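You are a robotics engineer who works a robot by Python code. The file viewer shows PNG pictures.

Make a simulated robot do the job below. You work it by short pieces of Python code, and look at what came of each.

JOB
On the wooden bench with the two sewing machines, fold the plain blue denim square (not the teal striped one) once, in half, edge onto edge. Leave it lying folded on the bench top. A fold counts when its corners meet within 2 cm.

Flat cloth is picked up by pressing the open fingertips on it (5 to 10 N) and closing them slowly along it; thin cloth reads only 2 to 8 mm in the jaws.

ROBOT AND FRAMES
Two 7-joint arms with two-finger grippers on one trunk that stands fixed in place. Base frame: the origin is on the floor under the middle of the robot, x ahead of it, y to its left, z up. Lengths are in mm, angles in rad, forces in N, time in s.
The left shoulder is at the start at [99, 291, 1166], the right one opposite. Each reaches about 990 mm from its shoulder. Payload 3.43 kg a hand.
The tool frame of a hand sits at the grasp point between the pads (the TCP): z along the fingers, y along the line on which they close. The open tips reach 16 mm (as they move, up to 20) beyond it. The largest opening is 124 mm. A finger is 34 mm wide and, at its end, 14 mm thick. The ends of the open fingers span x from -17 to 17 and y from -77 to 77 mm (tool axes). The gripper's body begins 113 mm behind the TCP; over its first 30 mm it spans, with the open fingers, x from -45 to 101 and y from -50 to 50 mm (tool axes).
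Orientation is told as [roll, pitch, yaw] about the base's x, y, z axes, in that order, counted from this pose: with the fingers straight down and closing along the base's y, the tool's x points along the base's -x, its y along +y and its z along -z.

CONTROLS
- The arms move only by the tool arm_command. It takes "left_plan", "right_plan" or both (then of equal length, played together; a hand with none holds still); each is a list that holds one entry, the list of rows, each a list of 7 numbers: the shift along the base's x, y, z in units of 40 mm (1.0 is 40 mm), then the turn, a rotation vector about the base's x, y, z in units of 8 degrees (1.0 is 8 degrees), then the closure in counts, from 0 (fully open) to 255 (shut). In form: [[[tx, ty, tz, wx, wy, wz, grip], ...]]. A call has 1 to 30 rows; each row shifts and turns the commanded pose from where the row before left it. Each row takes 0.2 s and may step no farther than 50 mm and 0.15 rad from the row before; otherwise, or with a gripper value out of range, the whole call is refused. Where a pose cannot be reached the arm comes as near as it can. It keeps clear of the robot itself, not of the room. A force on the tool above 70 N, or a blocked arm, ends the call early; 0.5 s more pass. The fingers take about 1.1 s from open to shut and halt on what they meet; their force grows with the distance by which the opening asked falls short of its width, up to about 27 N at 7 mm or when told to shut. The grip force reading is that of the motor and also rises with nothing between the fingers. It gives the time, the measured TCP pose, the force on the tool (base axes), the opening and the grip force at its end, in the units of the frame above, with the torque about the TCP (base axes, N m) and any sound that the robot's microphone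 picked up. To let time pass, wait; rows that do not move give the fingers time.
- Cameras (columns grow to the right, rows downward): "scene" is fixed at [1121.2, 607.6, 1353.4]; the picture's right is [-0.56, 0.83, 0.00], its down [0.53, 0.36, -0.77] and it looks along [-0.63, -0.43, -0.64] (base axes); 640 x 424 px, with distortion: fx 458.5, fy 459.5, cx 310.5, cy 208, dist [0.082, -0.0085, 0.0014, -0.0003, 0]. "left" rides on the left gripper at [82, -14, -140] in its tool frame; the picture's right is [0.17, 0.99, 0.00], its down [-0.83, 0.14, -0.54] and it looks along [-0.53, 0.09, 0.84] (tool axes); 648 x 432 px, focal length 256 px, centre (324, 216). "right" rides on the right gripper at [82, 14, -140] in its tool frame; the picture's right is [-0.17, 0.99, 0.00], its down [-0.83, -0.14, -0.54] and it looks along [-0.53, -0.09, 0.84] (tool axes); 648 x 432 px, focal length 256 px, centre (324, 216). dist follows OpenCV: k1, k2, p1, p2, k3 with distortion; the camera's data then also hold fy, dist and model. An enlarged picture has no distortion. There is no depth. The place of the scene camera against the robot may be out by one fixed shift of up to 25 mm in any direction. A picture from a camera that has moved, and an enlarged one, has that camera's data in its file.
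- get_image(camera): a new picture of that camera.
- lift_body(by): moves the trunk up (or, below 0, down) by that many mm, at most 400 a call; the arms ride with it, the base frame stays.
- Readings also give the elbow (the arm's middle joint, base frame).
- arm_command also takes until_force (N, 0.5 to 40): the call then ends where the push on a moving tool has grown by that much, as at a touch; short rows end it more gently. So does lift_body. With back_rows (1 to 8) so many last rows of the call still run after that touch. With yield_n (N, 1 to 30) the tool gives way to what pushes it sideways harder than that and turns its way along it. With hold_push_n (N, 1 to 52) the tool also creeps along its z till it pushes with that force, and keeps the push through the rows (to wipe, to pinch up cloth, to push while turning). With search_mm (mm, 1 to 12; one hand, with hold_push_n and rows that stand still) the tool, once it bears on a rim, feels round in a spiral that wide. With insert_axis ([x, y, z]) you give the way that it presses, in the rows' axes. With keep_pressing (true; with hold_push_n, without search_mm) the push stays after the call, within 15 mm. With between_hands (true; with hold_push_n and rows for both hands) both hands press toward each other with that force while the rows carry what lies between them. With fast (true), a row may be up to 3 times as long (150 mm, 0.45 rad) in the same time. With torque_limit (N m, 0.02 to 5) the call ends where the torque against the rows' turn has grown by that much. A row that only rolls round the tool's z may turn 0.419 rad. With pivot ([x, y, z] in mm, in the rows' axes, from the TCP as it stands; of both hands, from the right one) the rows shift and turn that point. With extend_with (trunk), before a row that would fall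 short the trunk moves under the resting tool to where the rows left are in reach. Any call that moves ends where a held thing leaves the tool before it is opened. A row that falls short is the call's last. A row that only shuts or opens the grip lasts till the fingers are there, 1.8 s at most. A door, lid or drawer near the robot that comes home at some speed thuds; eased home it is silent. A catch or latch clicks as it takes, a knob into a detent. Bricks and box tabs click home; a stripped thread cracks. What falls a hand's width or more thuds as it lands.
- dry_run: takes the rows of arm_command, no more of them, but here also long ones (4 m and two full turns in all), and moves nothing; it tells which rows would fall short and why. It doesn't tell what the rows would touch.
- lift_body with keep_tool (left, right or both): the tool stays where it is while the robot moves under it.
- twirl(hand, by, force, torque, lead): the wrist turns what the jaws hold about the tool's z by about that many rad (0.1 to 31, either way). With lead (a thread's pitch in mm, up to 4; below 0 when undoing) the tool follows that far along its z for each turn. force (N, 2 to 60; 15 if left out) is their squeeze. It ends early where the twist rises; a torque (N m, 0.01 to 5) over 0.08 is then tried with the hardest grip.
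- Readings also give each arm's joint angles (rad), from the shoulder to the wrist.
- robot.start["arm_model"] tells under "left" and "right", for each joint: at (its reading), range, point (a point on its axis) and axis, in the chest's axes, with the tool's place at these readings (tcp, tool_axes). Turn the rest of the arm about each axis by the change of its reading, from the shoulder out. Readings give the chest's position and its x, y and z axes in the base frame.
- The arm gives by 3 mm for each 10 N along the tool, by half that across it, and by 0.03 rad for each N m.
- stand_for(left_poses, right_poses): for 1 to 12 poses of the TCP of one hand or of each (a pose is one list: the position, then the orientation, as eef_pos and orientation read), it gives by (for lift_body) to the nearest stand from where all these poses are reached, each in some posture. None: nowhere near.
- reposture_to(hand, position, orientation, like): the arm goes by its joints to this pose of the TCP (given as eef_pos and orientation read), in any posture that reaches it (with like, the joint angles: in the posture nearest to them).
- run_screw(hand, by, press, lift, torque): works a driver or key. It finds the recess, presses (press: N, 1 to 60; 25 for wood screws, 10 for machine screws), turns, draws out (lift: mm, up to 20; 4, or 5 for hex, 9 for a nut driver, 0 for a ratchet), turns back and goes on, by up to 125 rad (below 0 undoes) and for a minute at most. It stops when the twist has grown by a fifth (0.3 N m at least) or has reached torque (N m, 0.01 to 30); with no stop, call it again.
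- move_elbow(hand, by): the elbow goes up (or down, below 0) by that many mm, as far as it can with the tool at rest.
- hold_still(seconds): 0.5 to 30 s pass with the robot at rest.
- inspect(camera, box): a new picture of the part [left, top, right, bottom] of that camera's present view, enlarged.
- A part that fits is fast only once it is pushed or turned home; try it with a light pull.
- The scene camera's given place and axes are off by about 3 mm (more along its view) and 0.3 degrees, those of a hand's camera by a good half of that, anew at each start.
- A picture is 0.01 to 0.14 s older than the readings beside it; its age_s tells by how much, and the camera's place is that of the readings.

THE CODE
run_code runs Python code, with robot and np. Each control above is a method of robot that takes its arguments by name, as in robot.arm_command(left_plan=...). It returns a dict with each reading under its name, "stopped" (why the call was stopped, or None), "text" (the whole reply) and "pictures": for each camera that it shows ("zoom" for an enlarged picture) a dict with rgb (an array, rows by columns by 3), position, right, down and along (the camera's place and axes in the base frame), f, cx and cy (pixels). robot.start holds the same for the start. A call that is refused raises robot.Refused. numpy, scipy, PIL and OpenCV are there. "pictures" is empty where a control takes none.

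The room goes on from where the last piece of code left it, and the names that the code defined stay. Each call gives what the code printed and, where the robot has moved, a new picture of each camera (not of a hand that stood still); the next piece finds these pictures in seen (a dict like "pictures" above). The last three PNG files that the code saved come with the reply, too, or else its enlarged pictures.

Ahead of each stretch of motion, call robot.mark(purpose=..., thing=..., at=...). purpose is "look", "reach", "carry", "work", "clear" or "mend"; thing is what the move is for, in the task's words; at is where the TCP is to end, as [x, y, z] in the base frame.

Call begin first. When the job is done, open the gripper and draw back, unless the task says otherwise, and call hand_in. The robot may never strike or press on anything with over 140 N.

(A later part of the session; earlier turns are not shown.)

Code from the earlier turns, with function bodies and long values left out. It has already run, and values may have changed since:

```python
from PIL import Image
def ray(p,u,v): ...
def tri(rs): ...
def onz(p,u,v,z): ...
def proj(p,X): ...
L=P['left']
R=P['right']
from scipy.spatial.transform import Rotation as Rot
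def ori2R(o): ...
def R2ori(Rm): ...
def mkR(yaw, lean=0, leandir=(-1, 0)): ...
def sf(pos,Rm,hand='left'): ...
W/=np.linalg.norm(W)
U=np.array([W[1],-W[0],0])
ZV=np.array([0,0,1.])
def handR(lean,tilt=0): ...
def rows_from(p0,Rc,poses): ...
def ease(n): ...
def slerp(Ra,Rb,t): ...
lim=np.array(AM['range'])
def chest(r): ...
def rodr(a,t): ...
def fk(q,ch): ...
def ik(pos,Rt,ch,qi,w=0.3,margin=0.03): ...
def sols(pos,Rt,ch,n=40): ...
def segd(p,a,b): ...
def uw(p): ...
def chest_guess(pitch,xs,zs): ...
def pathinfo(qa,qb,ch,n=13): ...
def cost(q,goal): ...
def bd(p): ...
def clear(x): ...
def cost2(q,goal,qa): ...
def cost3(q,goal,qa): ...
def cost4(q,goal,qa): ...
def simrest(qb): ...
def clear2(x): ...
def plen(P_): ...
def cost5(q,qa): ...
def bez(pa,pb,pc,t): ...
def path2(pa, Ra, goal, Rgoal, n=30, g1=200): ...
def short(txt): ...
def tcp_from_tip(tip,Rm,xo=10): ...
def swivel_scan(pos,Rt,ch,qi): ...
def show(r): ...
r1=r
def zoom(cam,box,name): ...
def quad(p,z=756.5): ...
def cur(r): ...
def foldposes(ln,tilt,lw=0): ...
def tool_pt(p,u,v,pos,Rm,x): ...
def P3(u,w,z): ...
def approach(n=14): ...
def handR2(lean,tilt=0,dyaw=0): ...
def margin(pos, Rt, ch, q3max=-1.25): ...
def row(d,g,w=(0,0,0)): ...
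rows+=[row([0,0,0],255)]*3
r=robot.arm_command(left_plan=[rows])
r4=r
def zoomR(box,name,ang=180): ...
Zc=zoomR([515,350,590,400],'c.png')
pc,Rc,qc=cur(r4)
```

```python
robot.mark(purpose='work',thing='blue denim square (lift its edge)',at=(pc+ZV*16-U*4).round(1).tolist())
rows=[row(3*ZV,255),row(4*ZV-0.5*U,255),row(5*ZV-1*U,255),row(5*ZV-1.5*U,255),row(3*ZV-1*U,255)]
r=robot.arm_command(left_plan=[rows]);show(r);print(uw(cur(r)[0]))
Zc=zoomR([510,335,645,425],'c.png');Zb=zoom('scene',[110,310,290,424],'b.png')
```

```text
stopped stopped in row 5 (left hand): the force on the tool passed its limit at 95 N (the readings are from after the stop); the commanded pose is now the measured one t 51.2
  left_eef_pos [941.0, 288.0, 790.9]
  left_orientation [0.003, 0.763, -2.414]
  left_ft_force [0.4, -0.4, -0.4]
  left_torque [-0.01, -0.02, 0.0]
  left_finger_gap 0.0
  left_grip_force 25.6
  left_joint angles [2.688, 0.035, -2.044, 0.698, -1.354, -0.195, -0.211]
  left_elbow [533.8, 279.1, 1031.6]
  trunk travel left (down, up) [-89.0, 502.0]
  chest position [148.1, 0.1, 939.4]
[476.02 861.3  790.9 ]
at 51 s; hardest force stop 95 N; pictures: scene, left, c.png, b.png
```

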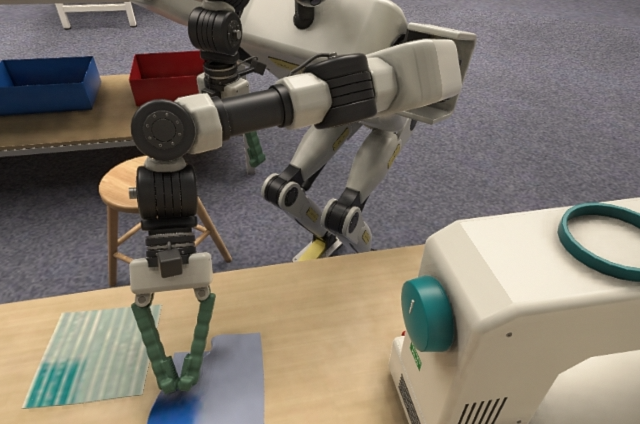

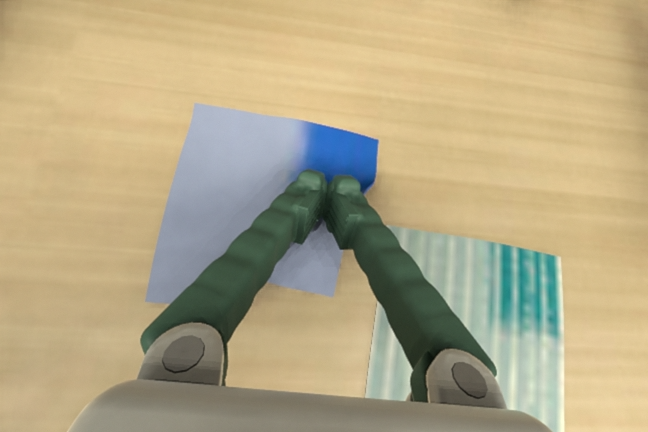

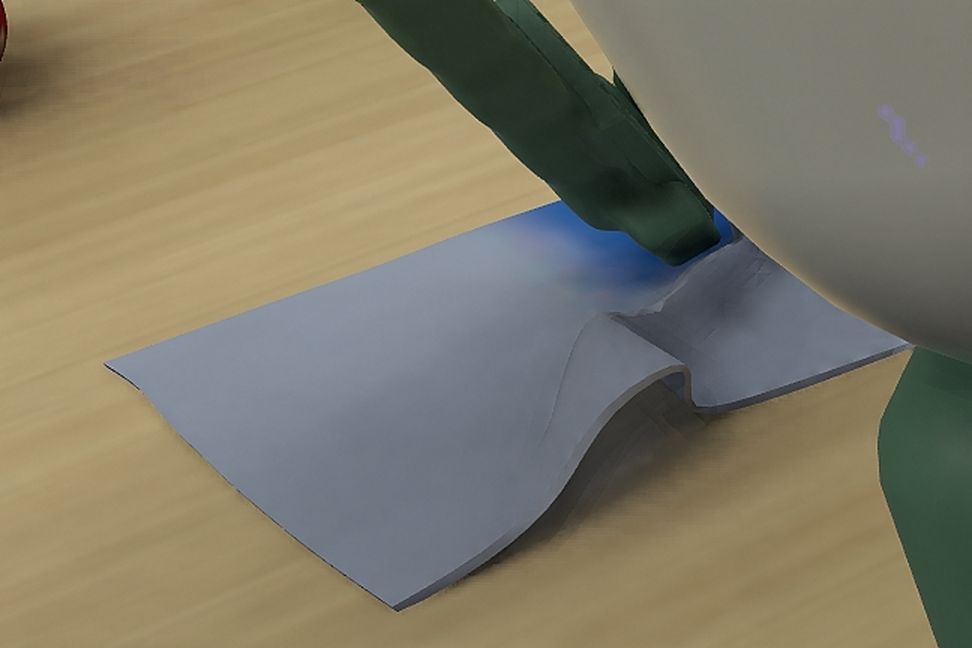

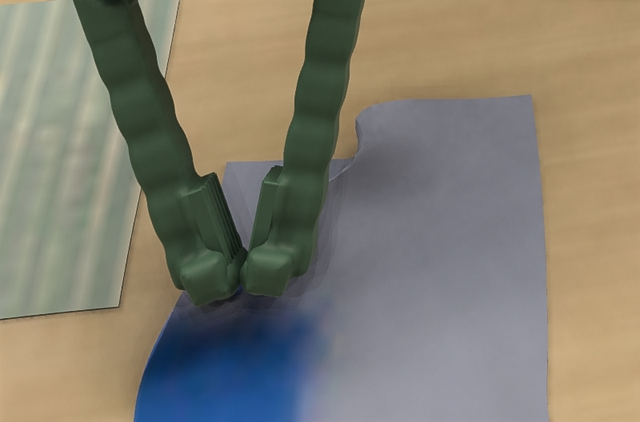

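```python
r5=r;print(r5['text'])
Za=zoom('scene',[140,360,215,410],'a.png');Zb=zoom('left',[255,150,405,250],'b.png');Zc=zoomR([518,358,578,398],'c.png')
```

```text
time_s: 51.2
left_eef_pos: [941.0, 288.0, 790.9]
left_orientation: [0.003, 0.763, -2.414]
left_ft_force: [0.4, -0.4, -0.4]
left_torque: [-0.01, -0.02, 0.0]
left_finger_gap: 0.0
left_grip_force: 25.6
left_joint angles: [2.688, 0.035, -2.044, 0.698, -1.354, -0.195, -0.211]
left_elbow: [533.8, 279.1, 1031.6]
right_eef_pos: [512.5, 2.2, 818.3]
right_orientation: [0.008, -0.001, -0.001]
right_ft_force: [0.2, -1.0, 0.3]
right_torque: [-0.01, 0.03, 0.02]
right_finger_gap: 124.0
right_grip_force: 0.0
right_joint angles: [2.953, 0.07, -1.562, 1.815, -1.459, 0.567, -2.929]
right_elbow: [485.1, -287.2, 1136.2]
left joints allow a turn about the tool's z of: [2.967, -3.316]
trunk travel left (down, up): [-89.0, 502.0]
chest position: [148.1, 0.1, 939.4]
chest axes: [[0.6941, 0.0, -0.7198], [0.0, 1.0, 0.0], [0.7198, 0.0, 0.6941]]
stops so far: 1, the hardest at 95 N
stopped in row 5 (left hand): the force on the tool passed its limit at 95 N (the readings are from after the stop); the commanded pose is now the measured one
at 51 s; pictures: a.png, b.png, c.png
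```

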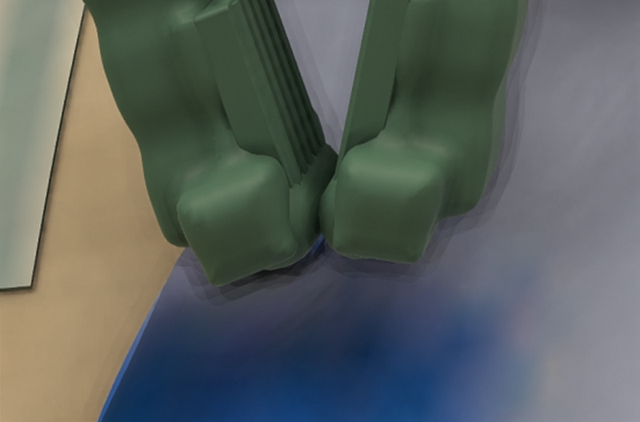

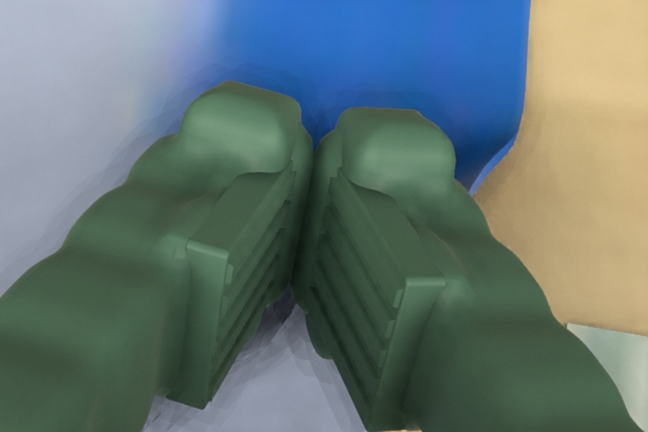

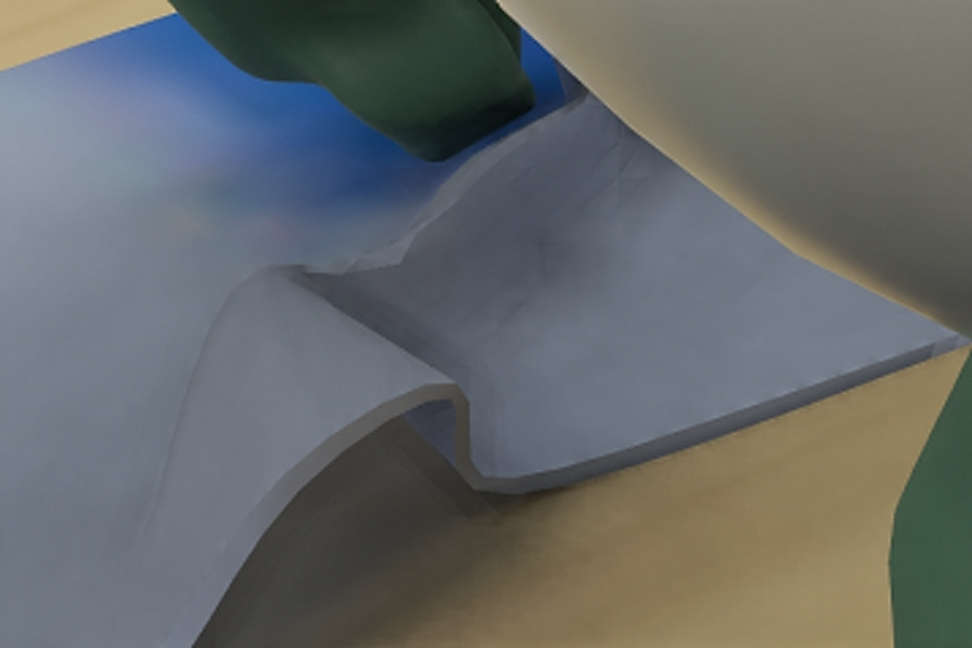

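```python
rows=[row(1.5*ZV,255)]*10
print(robot.dry_run(left_plan=[rows])['text'])
r=robot.arm_command(left_plan=[rows],until_force=5.0);show(r);print(uw(cur(r)[0]))
Zc=zoomR([510,335,645,425],'c.png');Zb=zoom('scene',[110,310,290,424],'b.png')
```

```text
every row is in reach
stopped None t 53.6
  left_eef_pos [939.8, 288.4, 808.0]
  left_orientation [0.003, 0.763, -2.414]
  left_ft_force [0.5, 0.0, 0.2]
  left_torque [0.01, -0.03, 0.02]
  left_finger_gap 0.0
  left_grip_force 25.2
  left_joint angles [2.705, 0.026, -2.042, 0.67, -1.367, -0.18, -0.234]
  left_elbow [531.0, 272.8, 1036.3]
  trunk travel left (down, up) [-89.0, 502.0]
  chest position [148.2, 0.1, 939.4]
[474.88 860.75 808.  ]
at 54 s; pictures: scene, left, c.png, b.png
```

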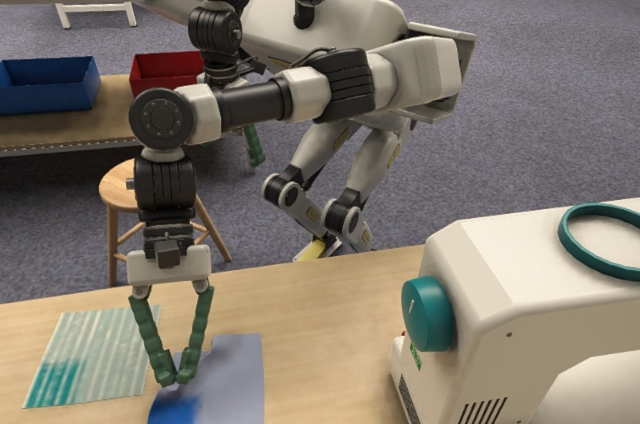

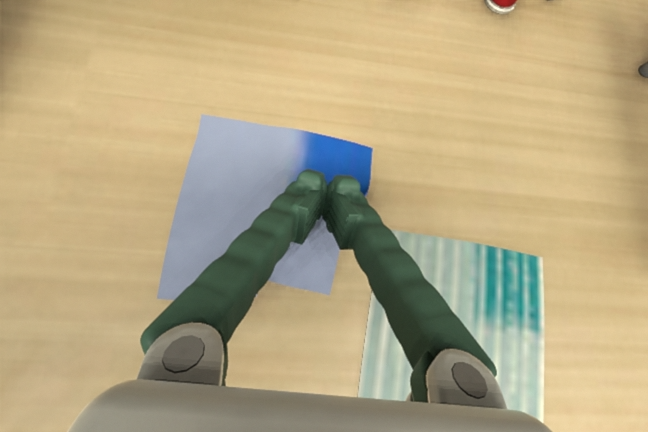

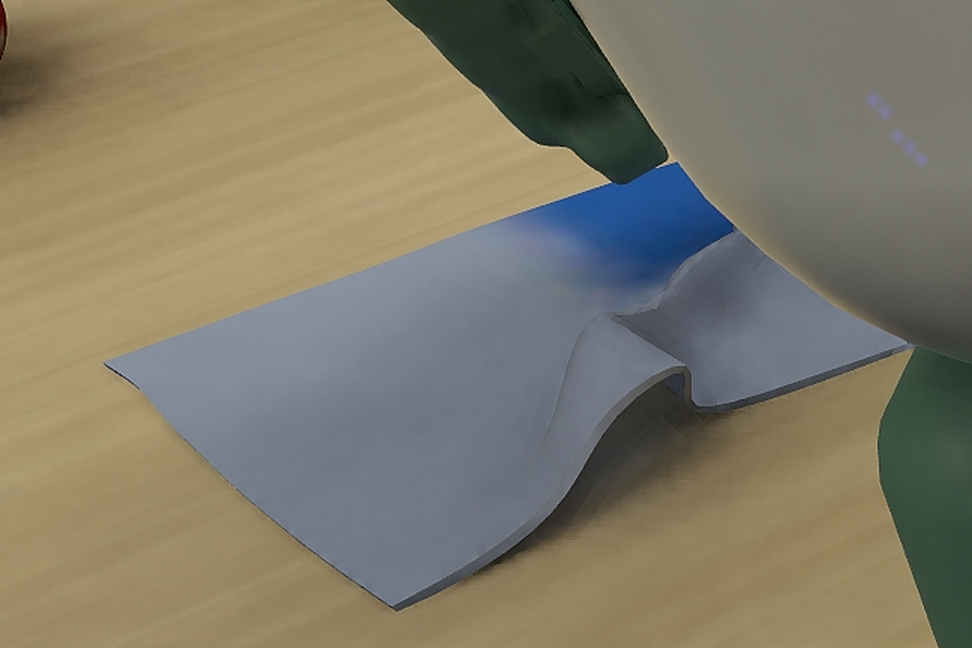

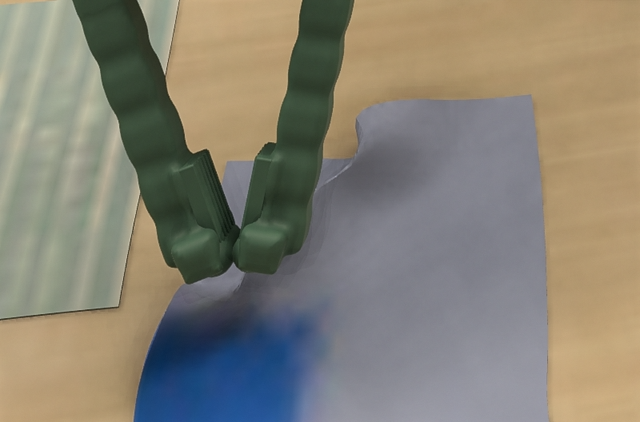

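```python
r6=r;pc,Rc,qc=cur(r6)
ZL=zoom('left',[140,95,440,315],'a.png');ZS=zoom('scene',[130,320,286,424],'b.png');ZR=zoom('right',[510,335,645,425],'c.png')
for p in (ZL,ZS,ZR): print(p['rgb'].shape,p['f'],p['cx'],p['cy'])
```

```text
(432, 648, 3) 503.0 390.8 237.6
(422, 640, 3) 1903.8 738.1 -455.8
(432, 648, 3) 1229.6 -892.8 -571.2
at 54 s; pictures: a.png, b.png, c.png
```

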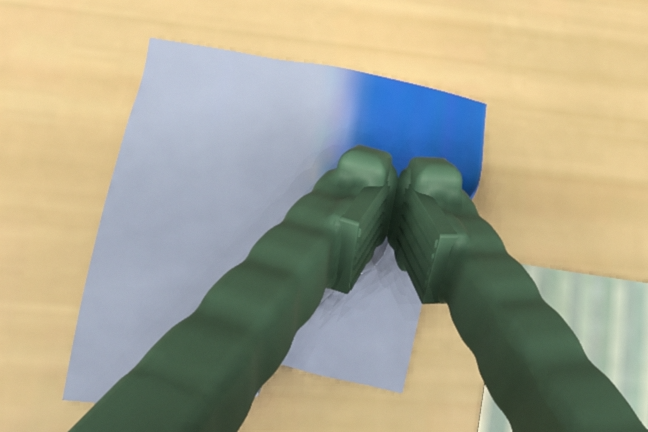

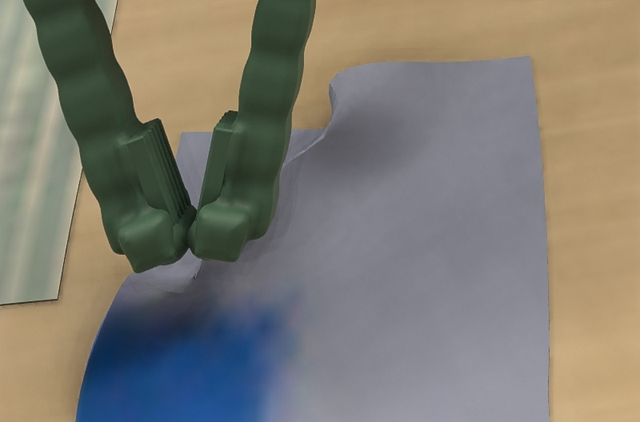

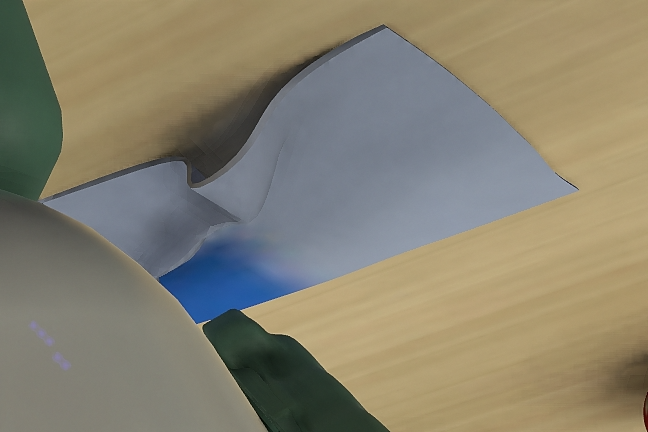

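```python
def T(*a):
    X,e=tri([ray(p,u,v) for p,u,v in a]);return uw(X).round(1).tolist(),np.round(e,1).tolist()
print('A',T((ZL,64,400),(ZR,385,28)));print('B',T((ZL,150,39),(ZR,578,189)));print('D',T((ZL,403,392),(ZR,44,203)));print('C',T((ZL,486,103),(ZR,197,324)))
print('C flat',uw(onz(ZL,486,103,757)))
# scene camera shift from corners A and D
for nm,uv,X in (('A',(531,57),tri([ray(ZL,64,400),ray(ZR,385,28)])[0]),('D',(181,132),tri([ray(ZL,403,392),ray(ZR,44,203)])[0])):
    print(nm,X-onz(ZS,*uv,X[2]))
SSH=tri([ray(ZL,64,400),ray(ZR,385,28)])[0];SSH=SSH-onz(ZS,531,57,SSH[2])
ZS2=dict(ZS);ZS2['position']=np.array(ZS['position'])+SSH
print('crease',T((ZS2,328,128),(ZR,183,161)));print('top',T((ZS2,330,84),(ZR,192,187)))
print('tent',T((ZS2,200,262),(ZR,159,277)))
for w in (860,865,870): 
    o,d=ray(ZR,236,310);t=(w-o@W)/(d@W);print('tip low',uw(o+d*t))
# bench front edge from the hand pictures
print([uw(onz(L,u/2,v/2,755)).round(1).tolist() for u,v in [(850,0),(450,315),(100,600)]])
lp=r1['pictures']['left'];print([uw(onz(lp,u,v,755)).round(1).tolist() for u,v in [(0,258),(160,294),(390,343)]])
```

```text
A ([364.8, 795.4, 758.6], [1.6, 1.6])
B ([375.6, 944.4, 757.6], [1.8, 1.8])
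D ([484.4, 804.3, 758.1], [5.5, 5.5])
C ([511.6, 932.7, 758.0], [11.2, 11.2])
C flat [523.13 931.31 757.  ]
A [-5.76  6.87  0.  ]
D [-7.77 13.4   0.  ]
crease ([438.1, 811.6, 760.0], [0.9, 0.9])
top ([436.4, 800.7, 770.7], [0.0, 0.0])
tent ([480.1, 859.2, 766.9], [1.7, 1.7])
tip low [463.88 860.   780.78]
tip low [465.38 865.   779.17]
tip low [466.87 870.   777.57]
[[-100.8, 669.0, 755.0], [272.8, 659.4, 755.0], [920.1, 651.5, 755.0]]
Traceback (most recent call last):
  File "code42", line 16, in <module>
    lp=r1['pictures']['left'];print([uw(onz(lp,u,v,755)).round(1).tolist() for u,v in [(0,258),(160,294),(390,343)]])
       ~~~~~~~~~~~~~~^^^^^^^^
KeyError: 'left'
at 54 s; pictures: none, as the robot has not moved
```

```python
def edgeR(phi,psi=0,cam=-1):
    # fingers point along +W pitched down by phi; wrist swung toward -U by psi; camera on the cam*U side
    z=W*np.cos(np.radians(psi))+U*np.sin(np.radians(psi))
    x=cam*(U*np.cos(np.radians(psi))-W*np.sin(np.radians(psi)))
    Rm=np.column_stack([x,np.cross(z,x),z])
    return Rot.from_rotvec(-U*np.radians(phi)).as_matrix()@Rm
print(edgeR(30,0,-1)[:,2],edgeR(90,20,-1)[:,2])
pr=np.array(r6['right_eef_pos'])
def rdist(p,dz=0):
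    d=p-pr-ZV*dz;lo=np.array([-110,-78,-20]);hi=np.array([55,78,330]);return np.linalg.norm(np.maximum(0,np.maximum(lo-d,d-hi)))
def foldpath(uc,psi,cam,phi0,phi1,n=6):
    out=[]
    for t in np.linspace(0,1,n+1):
        a=np.pi*t
        out.append((P3(uc,635+64*(1-np.cos(a)),762+62*np.sin(a)+22*t),edgeR(phi0+(phi1-phi0)*t,psi,cam),255))
    return out
lim[1,0]=-0.02
for dz in (0,100):
  f=dz/230;ch=chest_guess(46-11*f,162-62*f,925+dz*1.03)
  for uc in (300,360,420):
    for psi in (0,15,30):
        qq=np.array([2.6,0.6,-1.7,1.8,-1.0,-0.4,1.2]);es=[];first=None
        for p,Rm,g in foldpath(uc,psi,-1,30,120,6):
            qq,e=ik(p,Rm,ch,qq,w=0.3,margin=0.02);es.append(round(e))
            if first is None: first=qq.copy();x=fk(qq,ch);rd=min(rdist(x[2][k],dz) for k in (4,5,6))-50
        print(dz,uc,psi,es,first,qq,'to right hand',round(rd))
```

```text
[ 0.6   0.62 -0.5 ] [ 0.25 -0.24 -0.94]
0 300 0 [82, 87, 77, 61, 44, 10, 42] [ 2.95  0.   -2.37  2.02 -1.45 -0.25  2.67] [ 2.87  0.33 -2.55  0.89 -1.45  1.31  1.11] to right hand -44
0 300 15 [70, 60, 36, 14, 0, 0, 0] [ 2.95  0.   -2.41  2.2  -1.45 -0.53  2.82] [ 2.87  0.47 -2.45  0.91 -1.25  1.31  1.29] to right hand -22
0 300 30 [50, 19, 0, 0, 0, 0, 0] [ 2.95  0.39 -2.26  2.41 -1.45 -0.89  2.55] [ 2.7   0.84 -1.8   1.19 -1.27  0.84  1.47] to right hand 67
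0 360 0 [73, 64, 56, 42, 21, 23, 56] [ 2.95  0.   -2.29  1.88 -1.45 -0.23  2.52] [ 2.85  0.26 -2.55  0.84 -1.23  1.35  1.35] to right hand -50
0 360 15 [48, 39, 17, 0, 0, 0, 0] [ 2.95  0.   -2.3   2.04 -1.45 -0.47  2.64] [ 2.83  0.34 -2.55  0.78 -0.96  1.44  1.55] to right hand -50
0 360 30 [29, 2, 0, 0, 0, 0, 0] [ 2.95  0.17 -2.27  2.25 -1.45 -0.79  2.63] [ 2.7   0.68 -1.88  1.03 -1.18  0.91  1.51] to right hand 1
0 420 0 [74, 42, 34, 20, 7, 43, 70] [ 2.95  0.   -2.22  1.76 -1.45 -0.23  2.39] [ 2.81  0.2  -2.55  0.76 -1.    1.39  1.59] to right hand -49
0 420 15 [32, 16, 0, 0, 0, 0, 11] [ 2.95  0.   -2.22  1.9  -1.45 -0.43  2.49] [ 2.76  0.25 -2.55  0.66 -0.72  1.47  1.8 ] to right hand -50
0 420 30 [3, 0, 0, 0, 0, 0, 0] [ 2.95  0.03 -2.25  2.08 -1.45 -0.69  2.63] [ 2.7   0.49 -2.03  0.83 -1.05  1.05  1.58] to right hand -50
100 300 0 [52, 0, 0, 0, 0, 0, 38] [ 2.77  0.   -2.4   2.   -1.45 -0.33  2.71] [ 2.59  0.3  -2.55  0.75 -1.26  1.28  1.2 ] to right hand -39
100 300 15 [30, 0, 0, 0, 0, 0, 0] [ 2.76  0.   -2.45  2.15 -1.45 -0.6   2.83] [ 2.62  0.48 -2.48  0.9  -0.85  1.25  1.55] to right hand -17
100 300 30 [0, 0, 0, 43, 82, 102, 43] [ 1.72  0.82 -1.42  2.31 -0.2  -1.68  0.48] [ 2.05  0.35  1.18  0.05 -1.38 -1.99  0.31] to right hand 75
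100 360 0 [62, 3, 0, 0, 0, 18, 54] [ 2.71  0.   -2.33  1.81 -1.45 -0.35  2.54] [ 2.56  0.23 -2.55  0.69 -1.07  1.32  1.41] to right hand -50
100 360 15 [30, 0, 0, 0, 0, 0, 0] [ 2.7   0.   -2.36  1.96 -1.45 -0.6   2.66] [ 2.52  0.31 -2.54  0.63 -0.75  1.4   1.65] to right hand -50
100 360 30 [0, 0, 0, 21, 59, 69, 9] [ 1.6   0.63 -1.16  2.15 -0.48 -1.68  0.53] [ 2.22  0.14  0.35  0.05  1.45 -1.95 -2.23] to right hand 35
100 420 0 [74, 24, 0, 0, 4, 41, 72] [ 2.63  0.   -2.24  1.62 -1.45 -0.41  2.37] [ 2.53  0.17 -2.55  0.61 -0.88  1.34  1.61] to right hand -40
100 420 15 [33, 0, 0, 0, 0, 0, 13] [ 2.61  0.   -2.25  1.74 -1.45 -0.63  2.46] [ 2.44  0.21 -2.55  0.45 -0.53  1.46  1.88] to right hand -50
100 420 30 [0, 0, 0, 0, 40, 22, 0] [ 1.63  0.47 -1.09  1.96 -0.74 -1.66  0.69] [ 2.11  0.03  0.41  0.34  1.15 -1.92 -1.86] to right hand -2
at 54 s; pictures: none, as the robot has not moved
```

```python
def chest_at(dz):
    f=dz/230;return chest_guess(46-11*f,162-62*f,925+dz*1.045)
for dz in (150,230):
  ch=chest_at(dz)
  for uc in (320,370,420):
    for psi in (10,20,30):
        # solve from the end of the fold backwards, elbow up
        fp=foldpath(uc,psi,-1,30,115,8)
        qq=np.array([2.4,0.5,-2.0,0.9,-0.9,1.0,1.5]);es=[];qs=[]
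        for p,Rm,g in fp[::-1]:
            qq,e=ik(p,Rm,ch,qq,w=0.3,margin=0.02);es.append(round(e));qs.append(qq.copy())
        x=fk(qq,ch);pts=x[2];rd=min([rdist(pts[k],dz) for k in (4,5,6)]+[rdist(pts[3]+(pts[4]-pts[3])*t,dz) for t in (0.3,0.6)])-50
        print(dz,uc,psi,es[::-1],qq,qs[0],'to right hand',round(rd))
```

```text
150 320 10 [37, 0, 0, 0, 0, 0, 0, 0, 0] [ 2.55  0.   -2.42  1.91 -1.45 -0.61  2.7 ] [ 2.41  0.28 -2.55  0.59 -0.96  1.3   1.4 ] to right hand -38
150 320 20 [23, 0, 0, 0, 0, 0, 0, 0, 0] [ 2.54  0.   -2.48  2.   -1.45 -0.8   2.79] [ 2.43  0.52 -2.2   0.85 -0.96  0.98  1.44] to right hand -21
150 320 30 [13, 0, 0, 0, 0, 0, 0, 0, 0] [ 2.52  0.   -2.55  2.07 -1.45 -1.01  2.88] [ 2.37  0.72 -1.98  1.07 -0.86  0.78  1.52] to right hand 4
150 370 10 [39, 0, 0, 0, 0, 0, 0, 0, 15] [ 2.49  0.   -2.33  1.74 -1.45 -0.62  2.54] [ 2.38  0.22 -2.55  0.52 -0.82  1.31  1.56] to right hand -50
150 370 20 [19, 0, 0, 0, 0, 0, 0, 0, 0] [ 2.48  0.   -2.37  1.84 -1.45 -0.8   2.63] [ 2.39  0.35 -2.32  0.64 -0.84  1.14  1.54] to right hand -50
150 370 30 [2, 0, 0, 0, 0, 0, 0, 0, 0] [ 2.47  0.   -2.45  1.93 -1.45 -0.99  2.74] [ 2.34  0.57 -2.    0.88 -0.85  0.84  1.52] to right hand -22
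150 420 10 [42, 6, 0, 0, 0, 0, 0, 10, 31] [ 2.41  0.   -2.22  1.55 -1.45 -0.68  2.35] [ 2.35  0.16 -2.55  0.44 -0.69  1.32  1.72] to right hand -50
150 420 20 [15, 0, 0, 0, 0, 0, 0, 0, 0] [ 2.4   0.   -2.25  1.65 -1.45 -0.83  2.44] [ 2.3   0.2  -2.5   0.38 -0.51  1.34  1.84] to right hand -50
150 420 30 [0, 0, 0, 0, 0, 0, 0, 0, 0] [ 2.39  0.05 -2.29  1.76 -1.4  -1.01  2.47] [ 2.31  0.38 -2.09  0.63 -0.8   0.98  1.56] to right hand -40
230 320 10 [29, 0, 0, 0, 0, 0, 0, 0, 12] [ 2.23  0.   -2.41  1.65 -1.45 -0.77  2.6 ] [ 2.16  0.25 -2.55  0.43 -0.74  1.29  1.53] to right hand 22
230 320 20 [11, 0, 0, 0, 0, 0, 0, 0, 0] [ 2.22  0.   -2.48  1.74 -1.45 -0.94  2.71] [ 2.18  0.39 -2.32  0.59 -0.74  1.11  1.51] to right hand 40
230 320 30 [0, 0, 0, 0, 0, 0, 0, 0, 0] [ 1.92  0.47 -1.96  1.86 -1.15 -1.49  1.86] [ 2.13  0.59 -2.02  0.81 -0.75  0.86  1.46] to right hand 91
230 370 10 [27, 0, 0, 0, 0, 0, 0, 3, 29] [ 2.15  0.   -2.27  1.45 -1.45 -0.83  2.4 ] [ 2.14  0.19 -2.55  0.37 -0.62  1.29  1.68] to right hand 13
230 370 20 [3, 0, 0, 0, 0, 0, 0, 0, 0] [ 2.16  0.   -2.33  1.57 -1.45 -0.97  2.51] [ 2.09  0.24 -2.5   0.31 -0.37  1.31  1.86] to right hand 20
230 370 30 [0, 0, 0, 0, 0, 0, 0, 0, 0] [ 2.02  0.3  -2.08  1.71 -1.17 -1.35  2.  ] [ 2.11  0.41 -2.11  0.57 -0.69  0.99  1.52] to right hand 54
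230 420 10 [22, 0, 0, 0, 0, 0, 0, 24, 49] [ 1.96  0.   -1.93  1.15 -1.45 -1.08  2.03] [ 2.11  0.13 -2.55  0.31 -0.5   1.28  1.82] to right hand 5
230 420 20 [0, 0, 0, 0, 0, 0, 4, 0, 18] [ 1.78  0.2  -1.61  1.39 -1.32 -1.45  1.71] [ 2.03  0.16 -2.55  0.17 -0.12  1.34  2.12] to right hand 26
230 420 30 [0, 0, 0, 0, 0, 0, 0, 0, 0] [ 2.07  0.18 -2.15  1.56 -1.04 -1.23  1.93] [ 2.02  0.22 -2.36  0.24 -0.22  1.23  1.97] to right hand 36
at 54 s; pictures: none, as the robot has not moved
```

```python
dsp=0.59*U-0.81*W;dsp/=np.linalg.norm(dsp)
def leanR(yaxis,lean):
    y=yaxis/np.linalg.norm(yaxis);z=-ZV;x=np.cross(y,z);Rm=np.column_stack([x,y,z])
    return Rot.from_rotvec(np.cross(ZV,-x)*np.radians(lean)).as_matrix()@Rm
Rf=leanR(dsp,30);print(Rf.round(2).tolist())
pf=P3(455,850.5,793)
poses=[(bez(pc,np.r_[pf[:2],812],pf,t),slerp(Rc,Rf,min(1,1.15*t)),round(255+(161-255)*min(1,1.3*t))) for t in ease(10)]
rows=rows_from(pc,Rc,poses);print(np.linalg.norm(np.array(rows)[:,3:6],axis=1).max()*np.radians(8))
p_sp=P3(455,850.5,780)+dsp*17
test=poses+[(P3(455,850.5,780),Rf,161),(p_sp,Rf,90),(P3(380,690,780),Rf,90)]
t1=robot.dry_run(left_plan=[rows_from(pc,Rc,test)])['text'];print(t1)
if 'every row' in t1:
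    robot.mark(purpose='mend',thing='blue denim square (ridge left by the slipped pinch)',at=P3(455,850.5,782).round(1).tolist())
    r=robot.arm_command(left_plan=[rows]);show(r);print(uw(cur(r)[0]))
    ZL=zoom('left',[144,80,504,320],'a.png');ZS=zoom('scene',[130,320,286,424],'b.png');ZR=zoomR([510,335,645,425],'c.png')
```

```text
[[0.86, -0.14, 0.5], [-0.12, -0.99, -0.07], [0.5, 0.0, -0.87]]
0.13107051921818416
every row is in reach
stopped None t 56.2
  left_eef_pos [918.6, 295.2, 791.9]
  left_orientation [-0.002, 0.529, 3.001]
  left_ft_force [-0.8, 0.2, 0.6]
  left_torque [-0.02, 0.0, -0.02]
  left_finger_gap 46.2
  left_grip_force 0.0
  left_joint angles [2.772, 0.435, -1.951, 1.052, -1.091, 0.162, -1.023]
  left_elbow [500.9, 426.4, 1050.1]
  trunk travel left (down, up) [-89.0, 502.0]
  chest position [148.2, 0.2, 939.4]
[454.91 850.9  791.9 ]
at 56 s; pictures: scene, left, a.png, b.png, c.png
```

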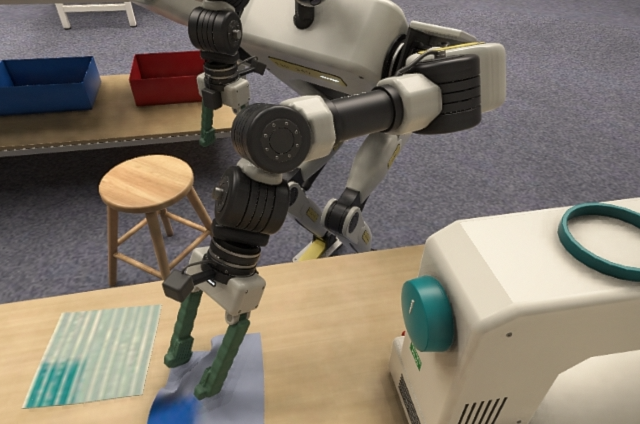

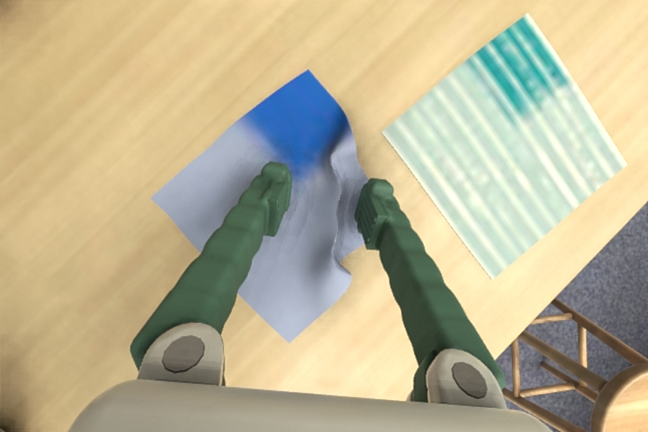

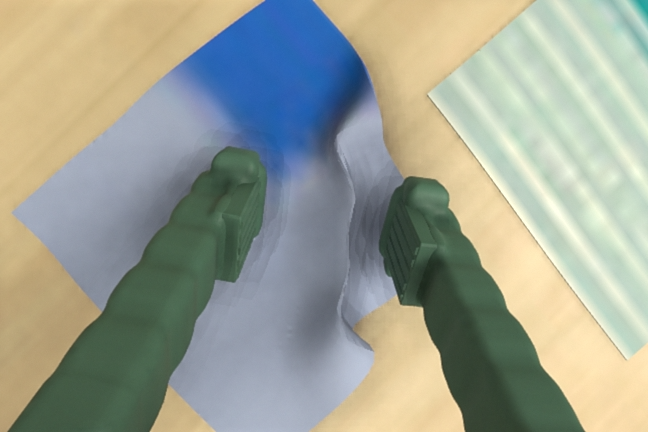

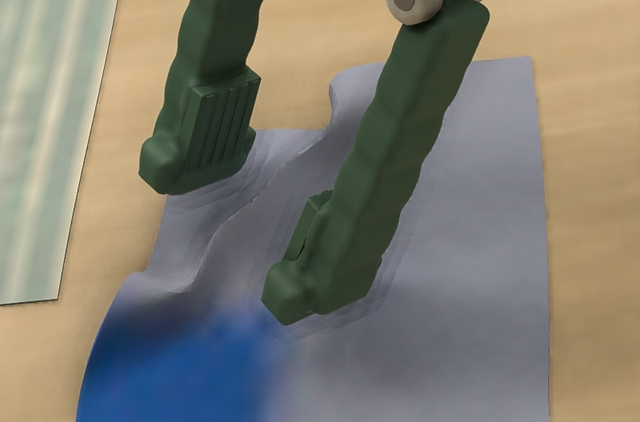

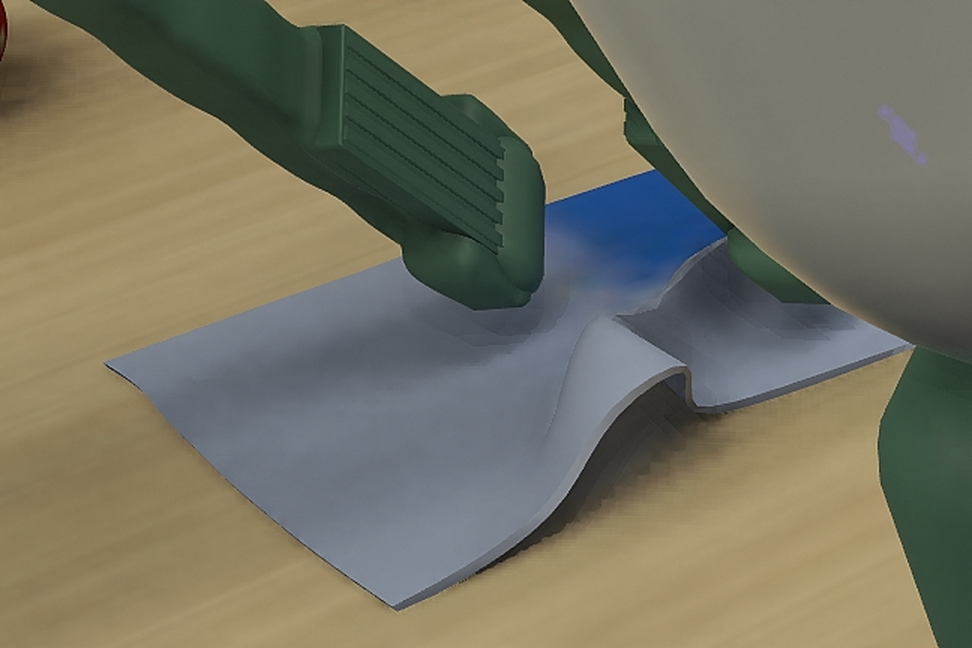

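```python
rows=[row(-2.2*ZV-0.5*dsp,161)]*3+[row(-0.9*ZV,161)]*10
r=robot.arm_command(left_plan=[rows],until_force=3.0);show(r);print(uw(cur(r)[0]))
ZL=zoom('left',[204,120,444,280],'a.png');ZR=zoomR([510,335,645,425],'c.png')
```

```text
stopped stopped in row 8 (left hand): the force on the tool changed by as much as was asked; the commanded pose now lies on the row's line, as far along as the tool got t 58.3
  left_eef_pos [917.6, 295.5, 784.0]
  left_orientation [-0.002, 0.529, 3.001]
  left_ft_force [-0.2, -0.5, 0.7]
  left_torque [0.01, -0.02, -0.01]
  left_finger_gap 46.2
  left_grip_force 0.1
  left_joint angles [2.759, 0.442, -1.95, 1.063, -1.082, 0.15, -1.019]
  left_elbow [500.1, 428.4, 1051.2]
  trunk travel left (down, up) [-89.0, 502.0]
  chest position [148.2, 0.1, 939.4]
[453.98 850.42 784.  ]
at 58 s; pictures: scene, left, a.png, c.png
```

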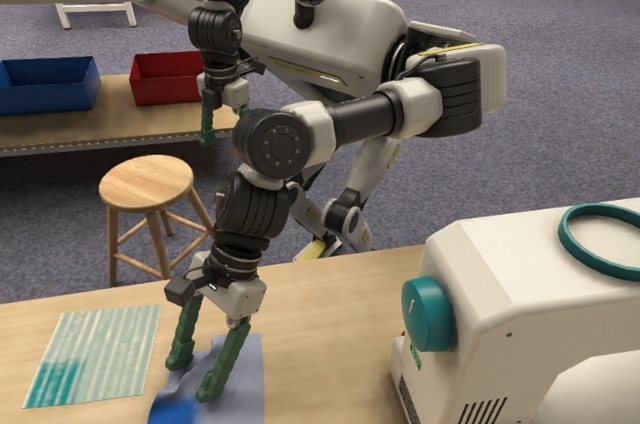

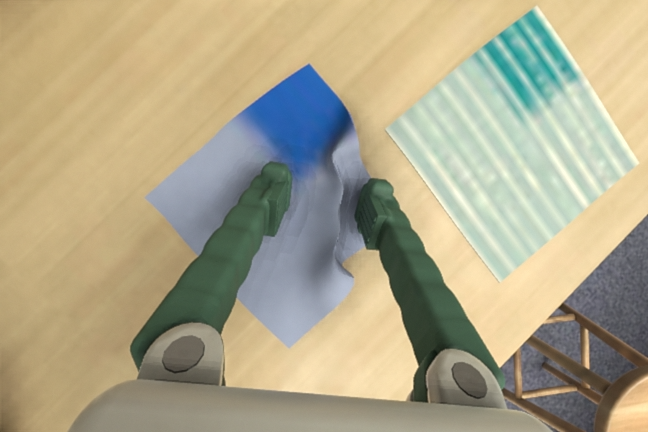

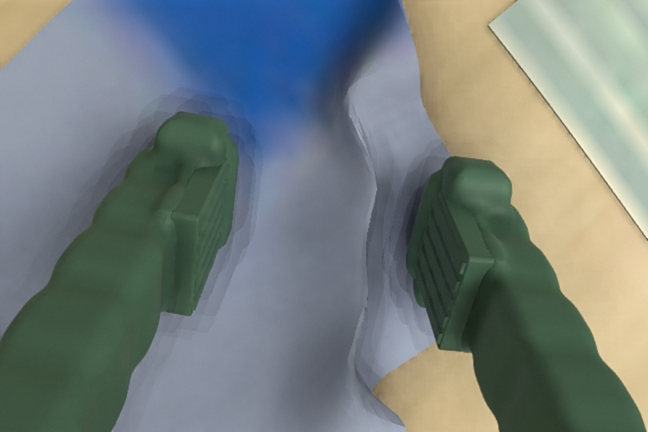

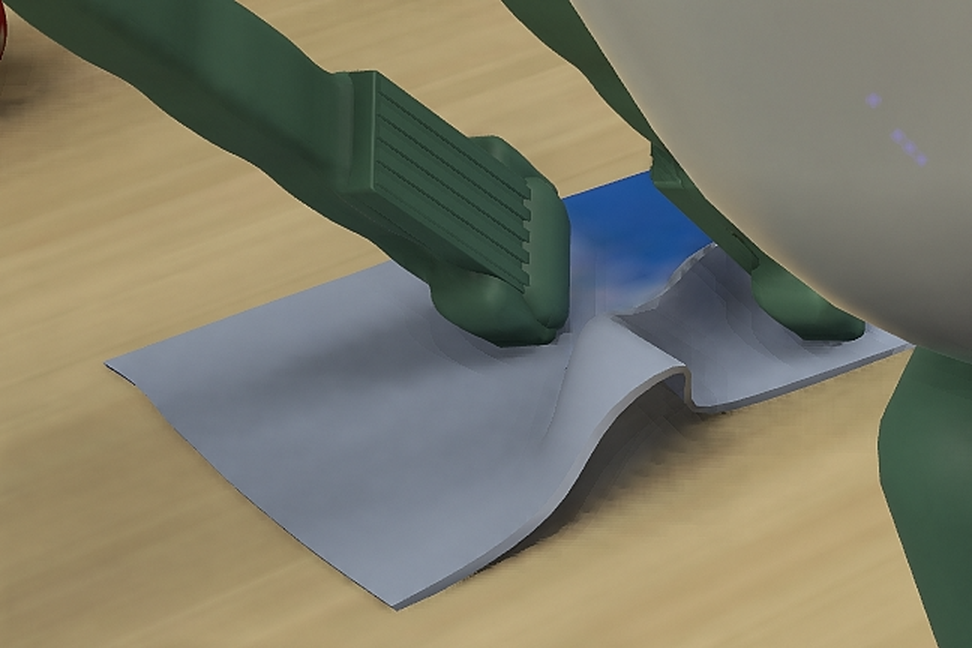

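```python
rows=[row(-1.4*ZV,161)]*2+[row(1.5*dsp,round(161-8.3*(k+1))) for k in range(7)]+[row([0,0,0],103)]*2
r=robot.arm_command(left_plan=[rows],until_force=25.0);show(r);print(uw(cur(r)[0]))
ZL=zoom('left',[124,50,484,370],'a.png');ZS=zoom('scene',[130,320,286,424],'b.png');ZR=zoomR([510,335,645,425],'c.png')
```

```text
stopped None t 60.6
  left_eef_pos [918.6, 284.8, 784.9]
  left_orientation [0.001, 0.52, 3.002]
  left_ft_force [0.5, 1.1, 5.3]
  left_torque [-0.05, 0.04, -0.01]
  left_finger_gap 74.0
  left_grip_force 0.0
  left_joint angles [2.758, 0.421, -1.944, 1.051, -1.093, 0.154, -1.011]
  left_elbow [503.8, 419.3, 1050.6]
  trunk travel left (down, up) [-89.0, 502.0]
  chest position [147.8, 0.0, 939.5]
[462.14 843.42 784.9 ]
at 61 s; pictures: scene, left, a.png, b.png, c.png
```

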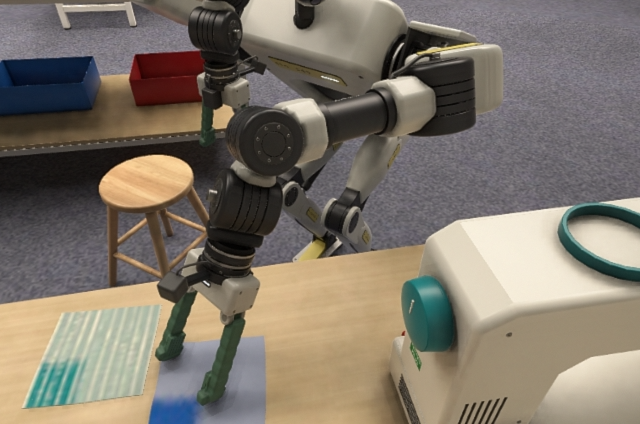

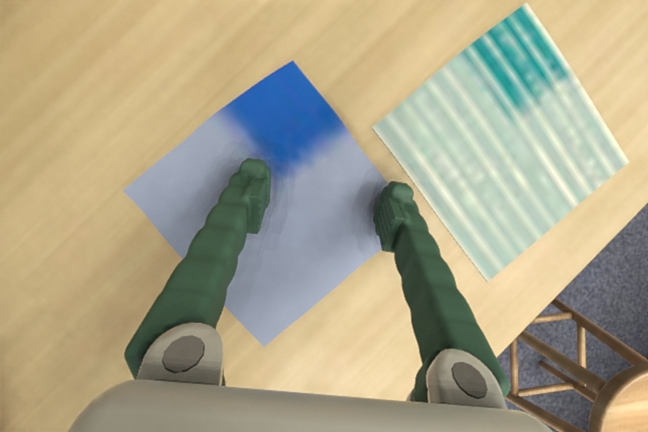

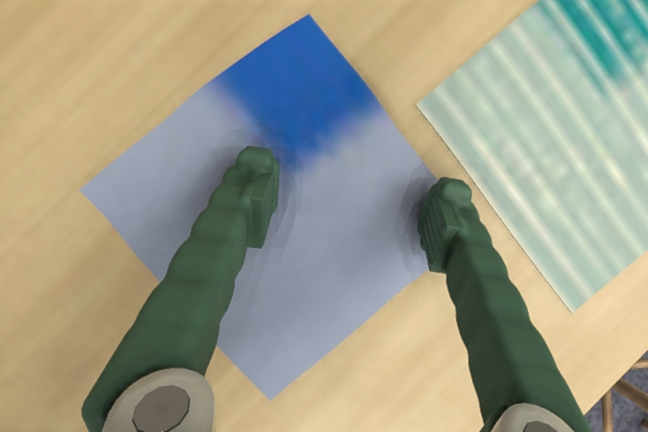

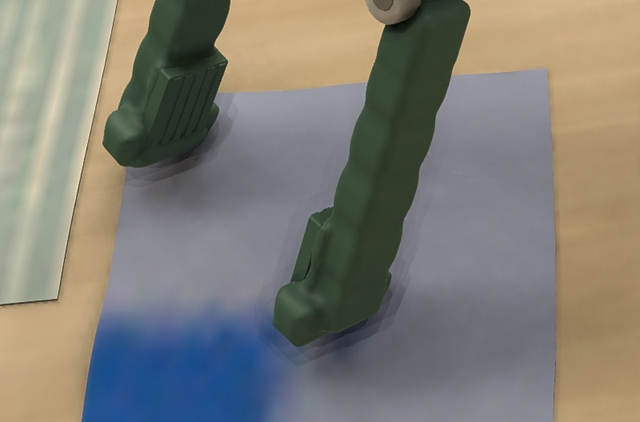

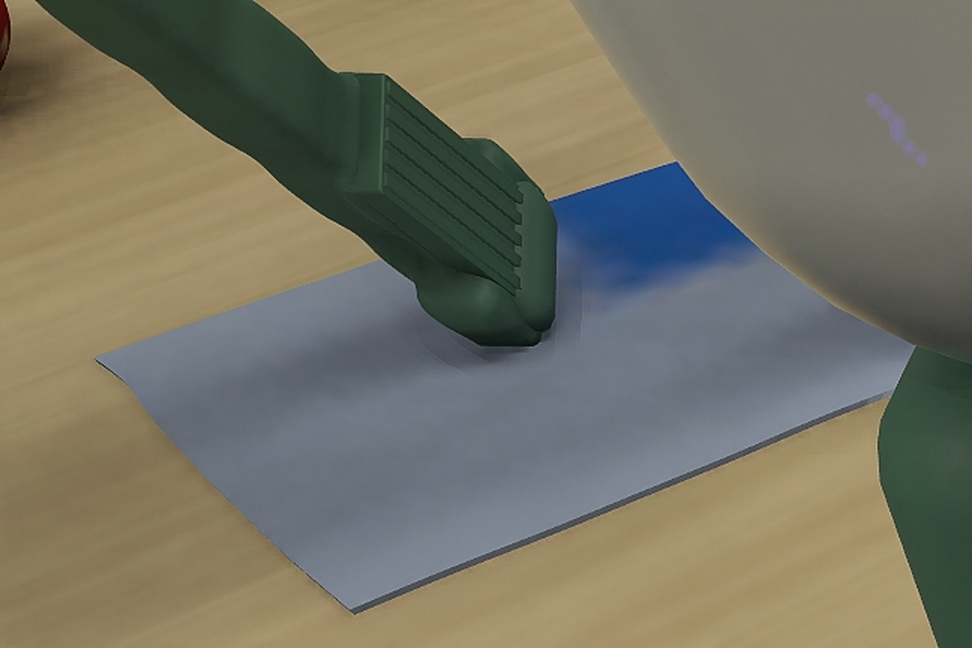

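```python
r7=r;pc,Rc,qc=cur(r7)
for nm,q in (('A',(272,400)),('B',(81,189)),('C',(310,14))): print(nm,uw(onz(ZL,*q,757)))
print('DA pts',[uw(onz(ZL,*q,757)).round(1).tolist() for q in [(350,331),(426,269)]])
lp=seen['left']
print('bench edge',[uw(onz(lp,*q,755.5)).round(1).tolist() for q in [(647,205),(560,291),(505,347)]])
print('teal',[uw(onz(lp,*q,757)).round(1).tolist() for q in [(372,128),(526,3),(629,160),(487,281)]])
for sgn in (1,-1): print('contact',uw(pc+Rc@np.array([-15,sgn*44,20.])))
ZB_=robot.inspect(camera='right',box=[330,150,648,400])['pictures']['zoom'];Image.fromarray(ZB_['rgb']).rotate(180).save('a.png')
# cabinets under the bench, from the right hand's start and later pictures
rp=robot.get_image(camera='right')['pictures']['right']
print('cab R top/bottom',[ [uw(o+d*((w-o@W)/(d@W))).round().tolist() for w in (665,690)] for o,d in [ray(R,645/2,570/2),ray(R,645/2,612/2),ray(R,1018/2,213/2),ray(rp,614,140),ray(rp,315,360)]])
```

```text
A [356.96 799.73 757.  ]
B [373.8  950.32 757.  ]
C [523.22 930.46 757.  ]
DA pts [[414.7, 794.9, 757.0], [469.8, 788.0, 757.0]]
bench edge [[654.0, 647.4, 755.5], [550.4, 651.6, 755.5], [485.0, 653.2, 755.5]]
teal [[530.4, 856.7, 757.0], [682.4, 839.1, 757.0], [665.3, 688.5, 757.0], [512.1, 706.0, 757.0]]
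contact [485.55 806.01 760.13]
contact [433.79 877.18 760.05]
cab R top/bottom [[[825.0, 665.0, 612.0], [861.0, 690.0, 571.0]], [[824.0, 665.0, 693.0], [861.0, 690.0, 659.0]], [[165.0, 665.0, 642.0], [155.0, 690.0, 604.0]], [[169.0, 665.0, 637.0], [159.0, 690.0, 614.0]], [[852.0, 665.0, 608.0], [891.0, 690.0, 583.0]]]
at 61 s; pictures: a.png
```

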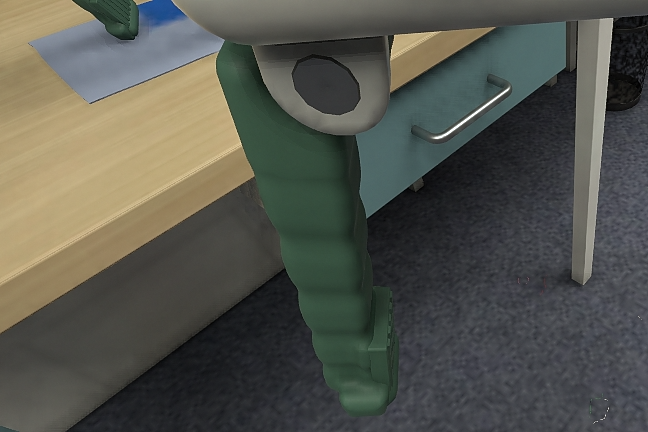

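```python
dfin=-92*U-164*W
d1=dfin+17*W
n=22;poses=[]
for t in ease(n):
    poses.append((pc+bez(np.zeros(3),-55*U-45*W,d1,t),Rot.from_euler('z',4.7*t,degrees=True).as_matrix()@Rc,103))
rows=rows_from(pc,Rc,poses)
t1=robot.dry_run(left_plan=[rows+[row(-17*W,103)]])['text'];print(t1)
if 'every row' in t1:
    robot.mark(purpose='carry',thing='blue denim square (draw it to the bench edge for a grasp)',at=(pc+dfin).round(1).tolist())
    r=robot.arm_command(left_plan=[rows]);show(r);print(uw(cur(r)[0]))
    ZL=zoom('left',[104,40,494,380],'a.png');ZS=zoom('scene',[180,230,390,370],'b.png');ZR=zoomR([468,220,648,340],'c.png')
```

```text
every row is in reach
stopped None t 65.3
  left_eef_pos [750.3, 243.0, 784.5]
  left_orientation [-0.001, 0.532, 3.089]
  left_ft_force [2.1, 2.6, 6.2]
  left_torque [-0.04, 0.0, -0.02]
  left_finger_gap 74.0
  left_grip_force 0.1
  left_joint angles [2.82, 0.646, -1.756, 1.852, -1.337, -0.12, -0.421]
  left_elbow [459.6, 496.4, 1057.3]
  trunk travel left (down, up) [-89.0, 502.0]
  chest position [149.2, -0.5, 938.9]
[370.26 696.35 784.5 ]
at 65 s; pictures: scene, left, a.png, b.png, c.png
```

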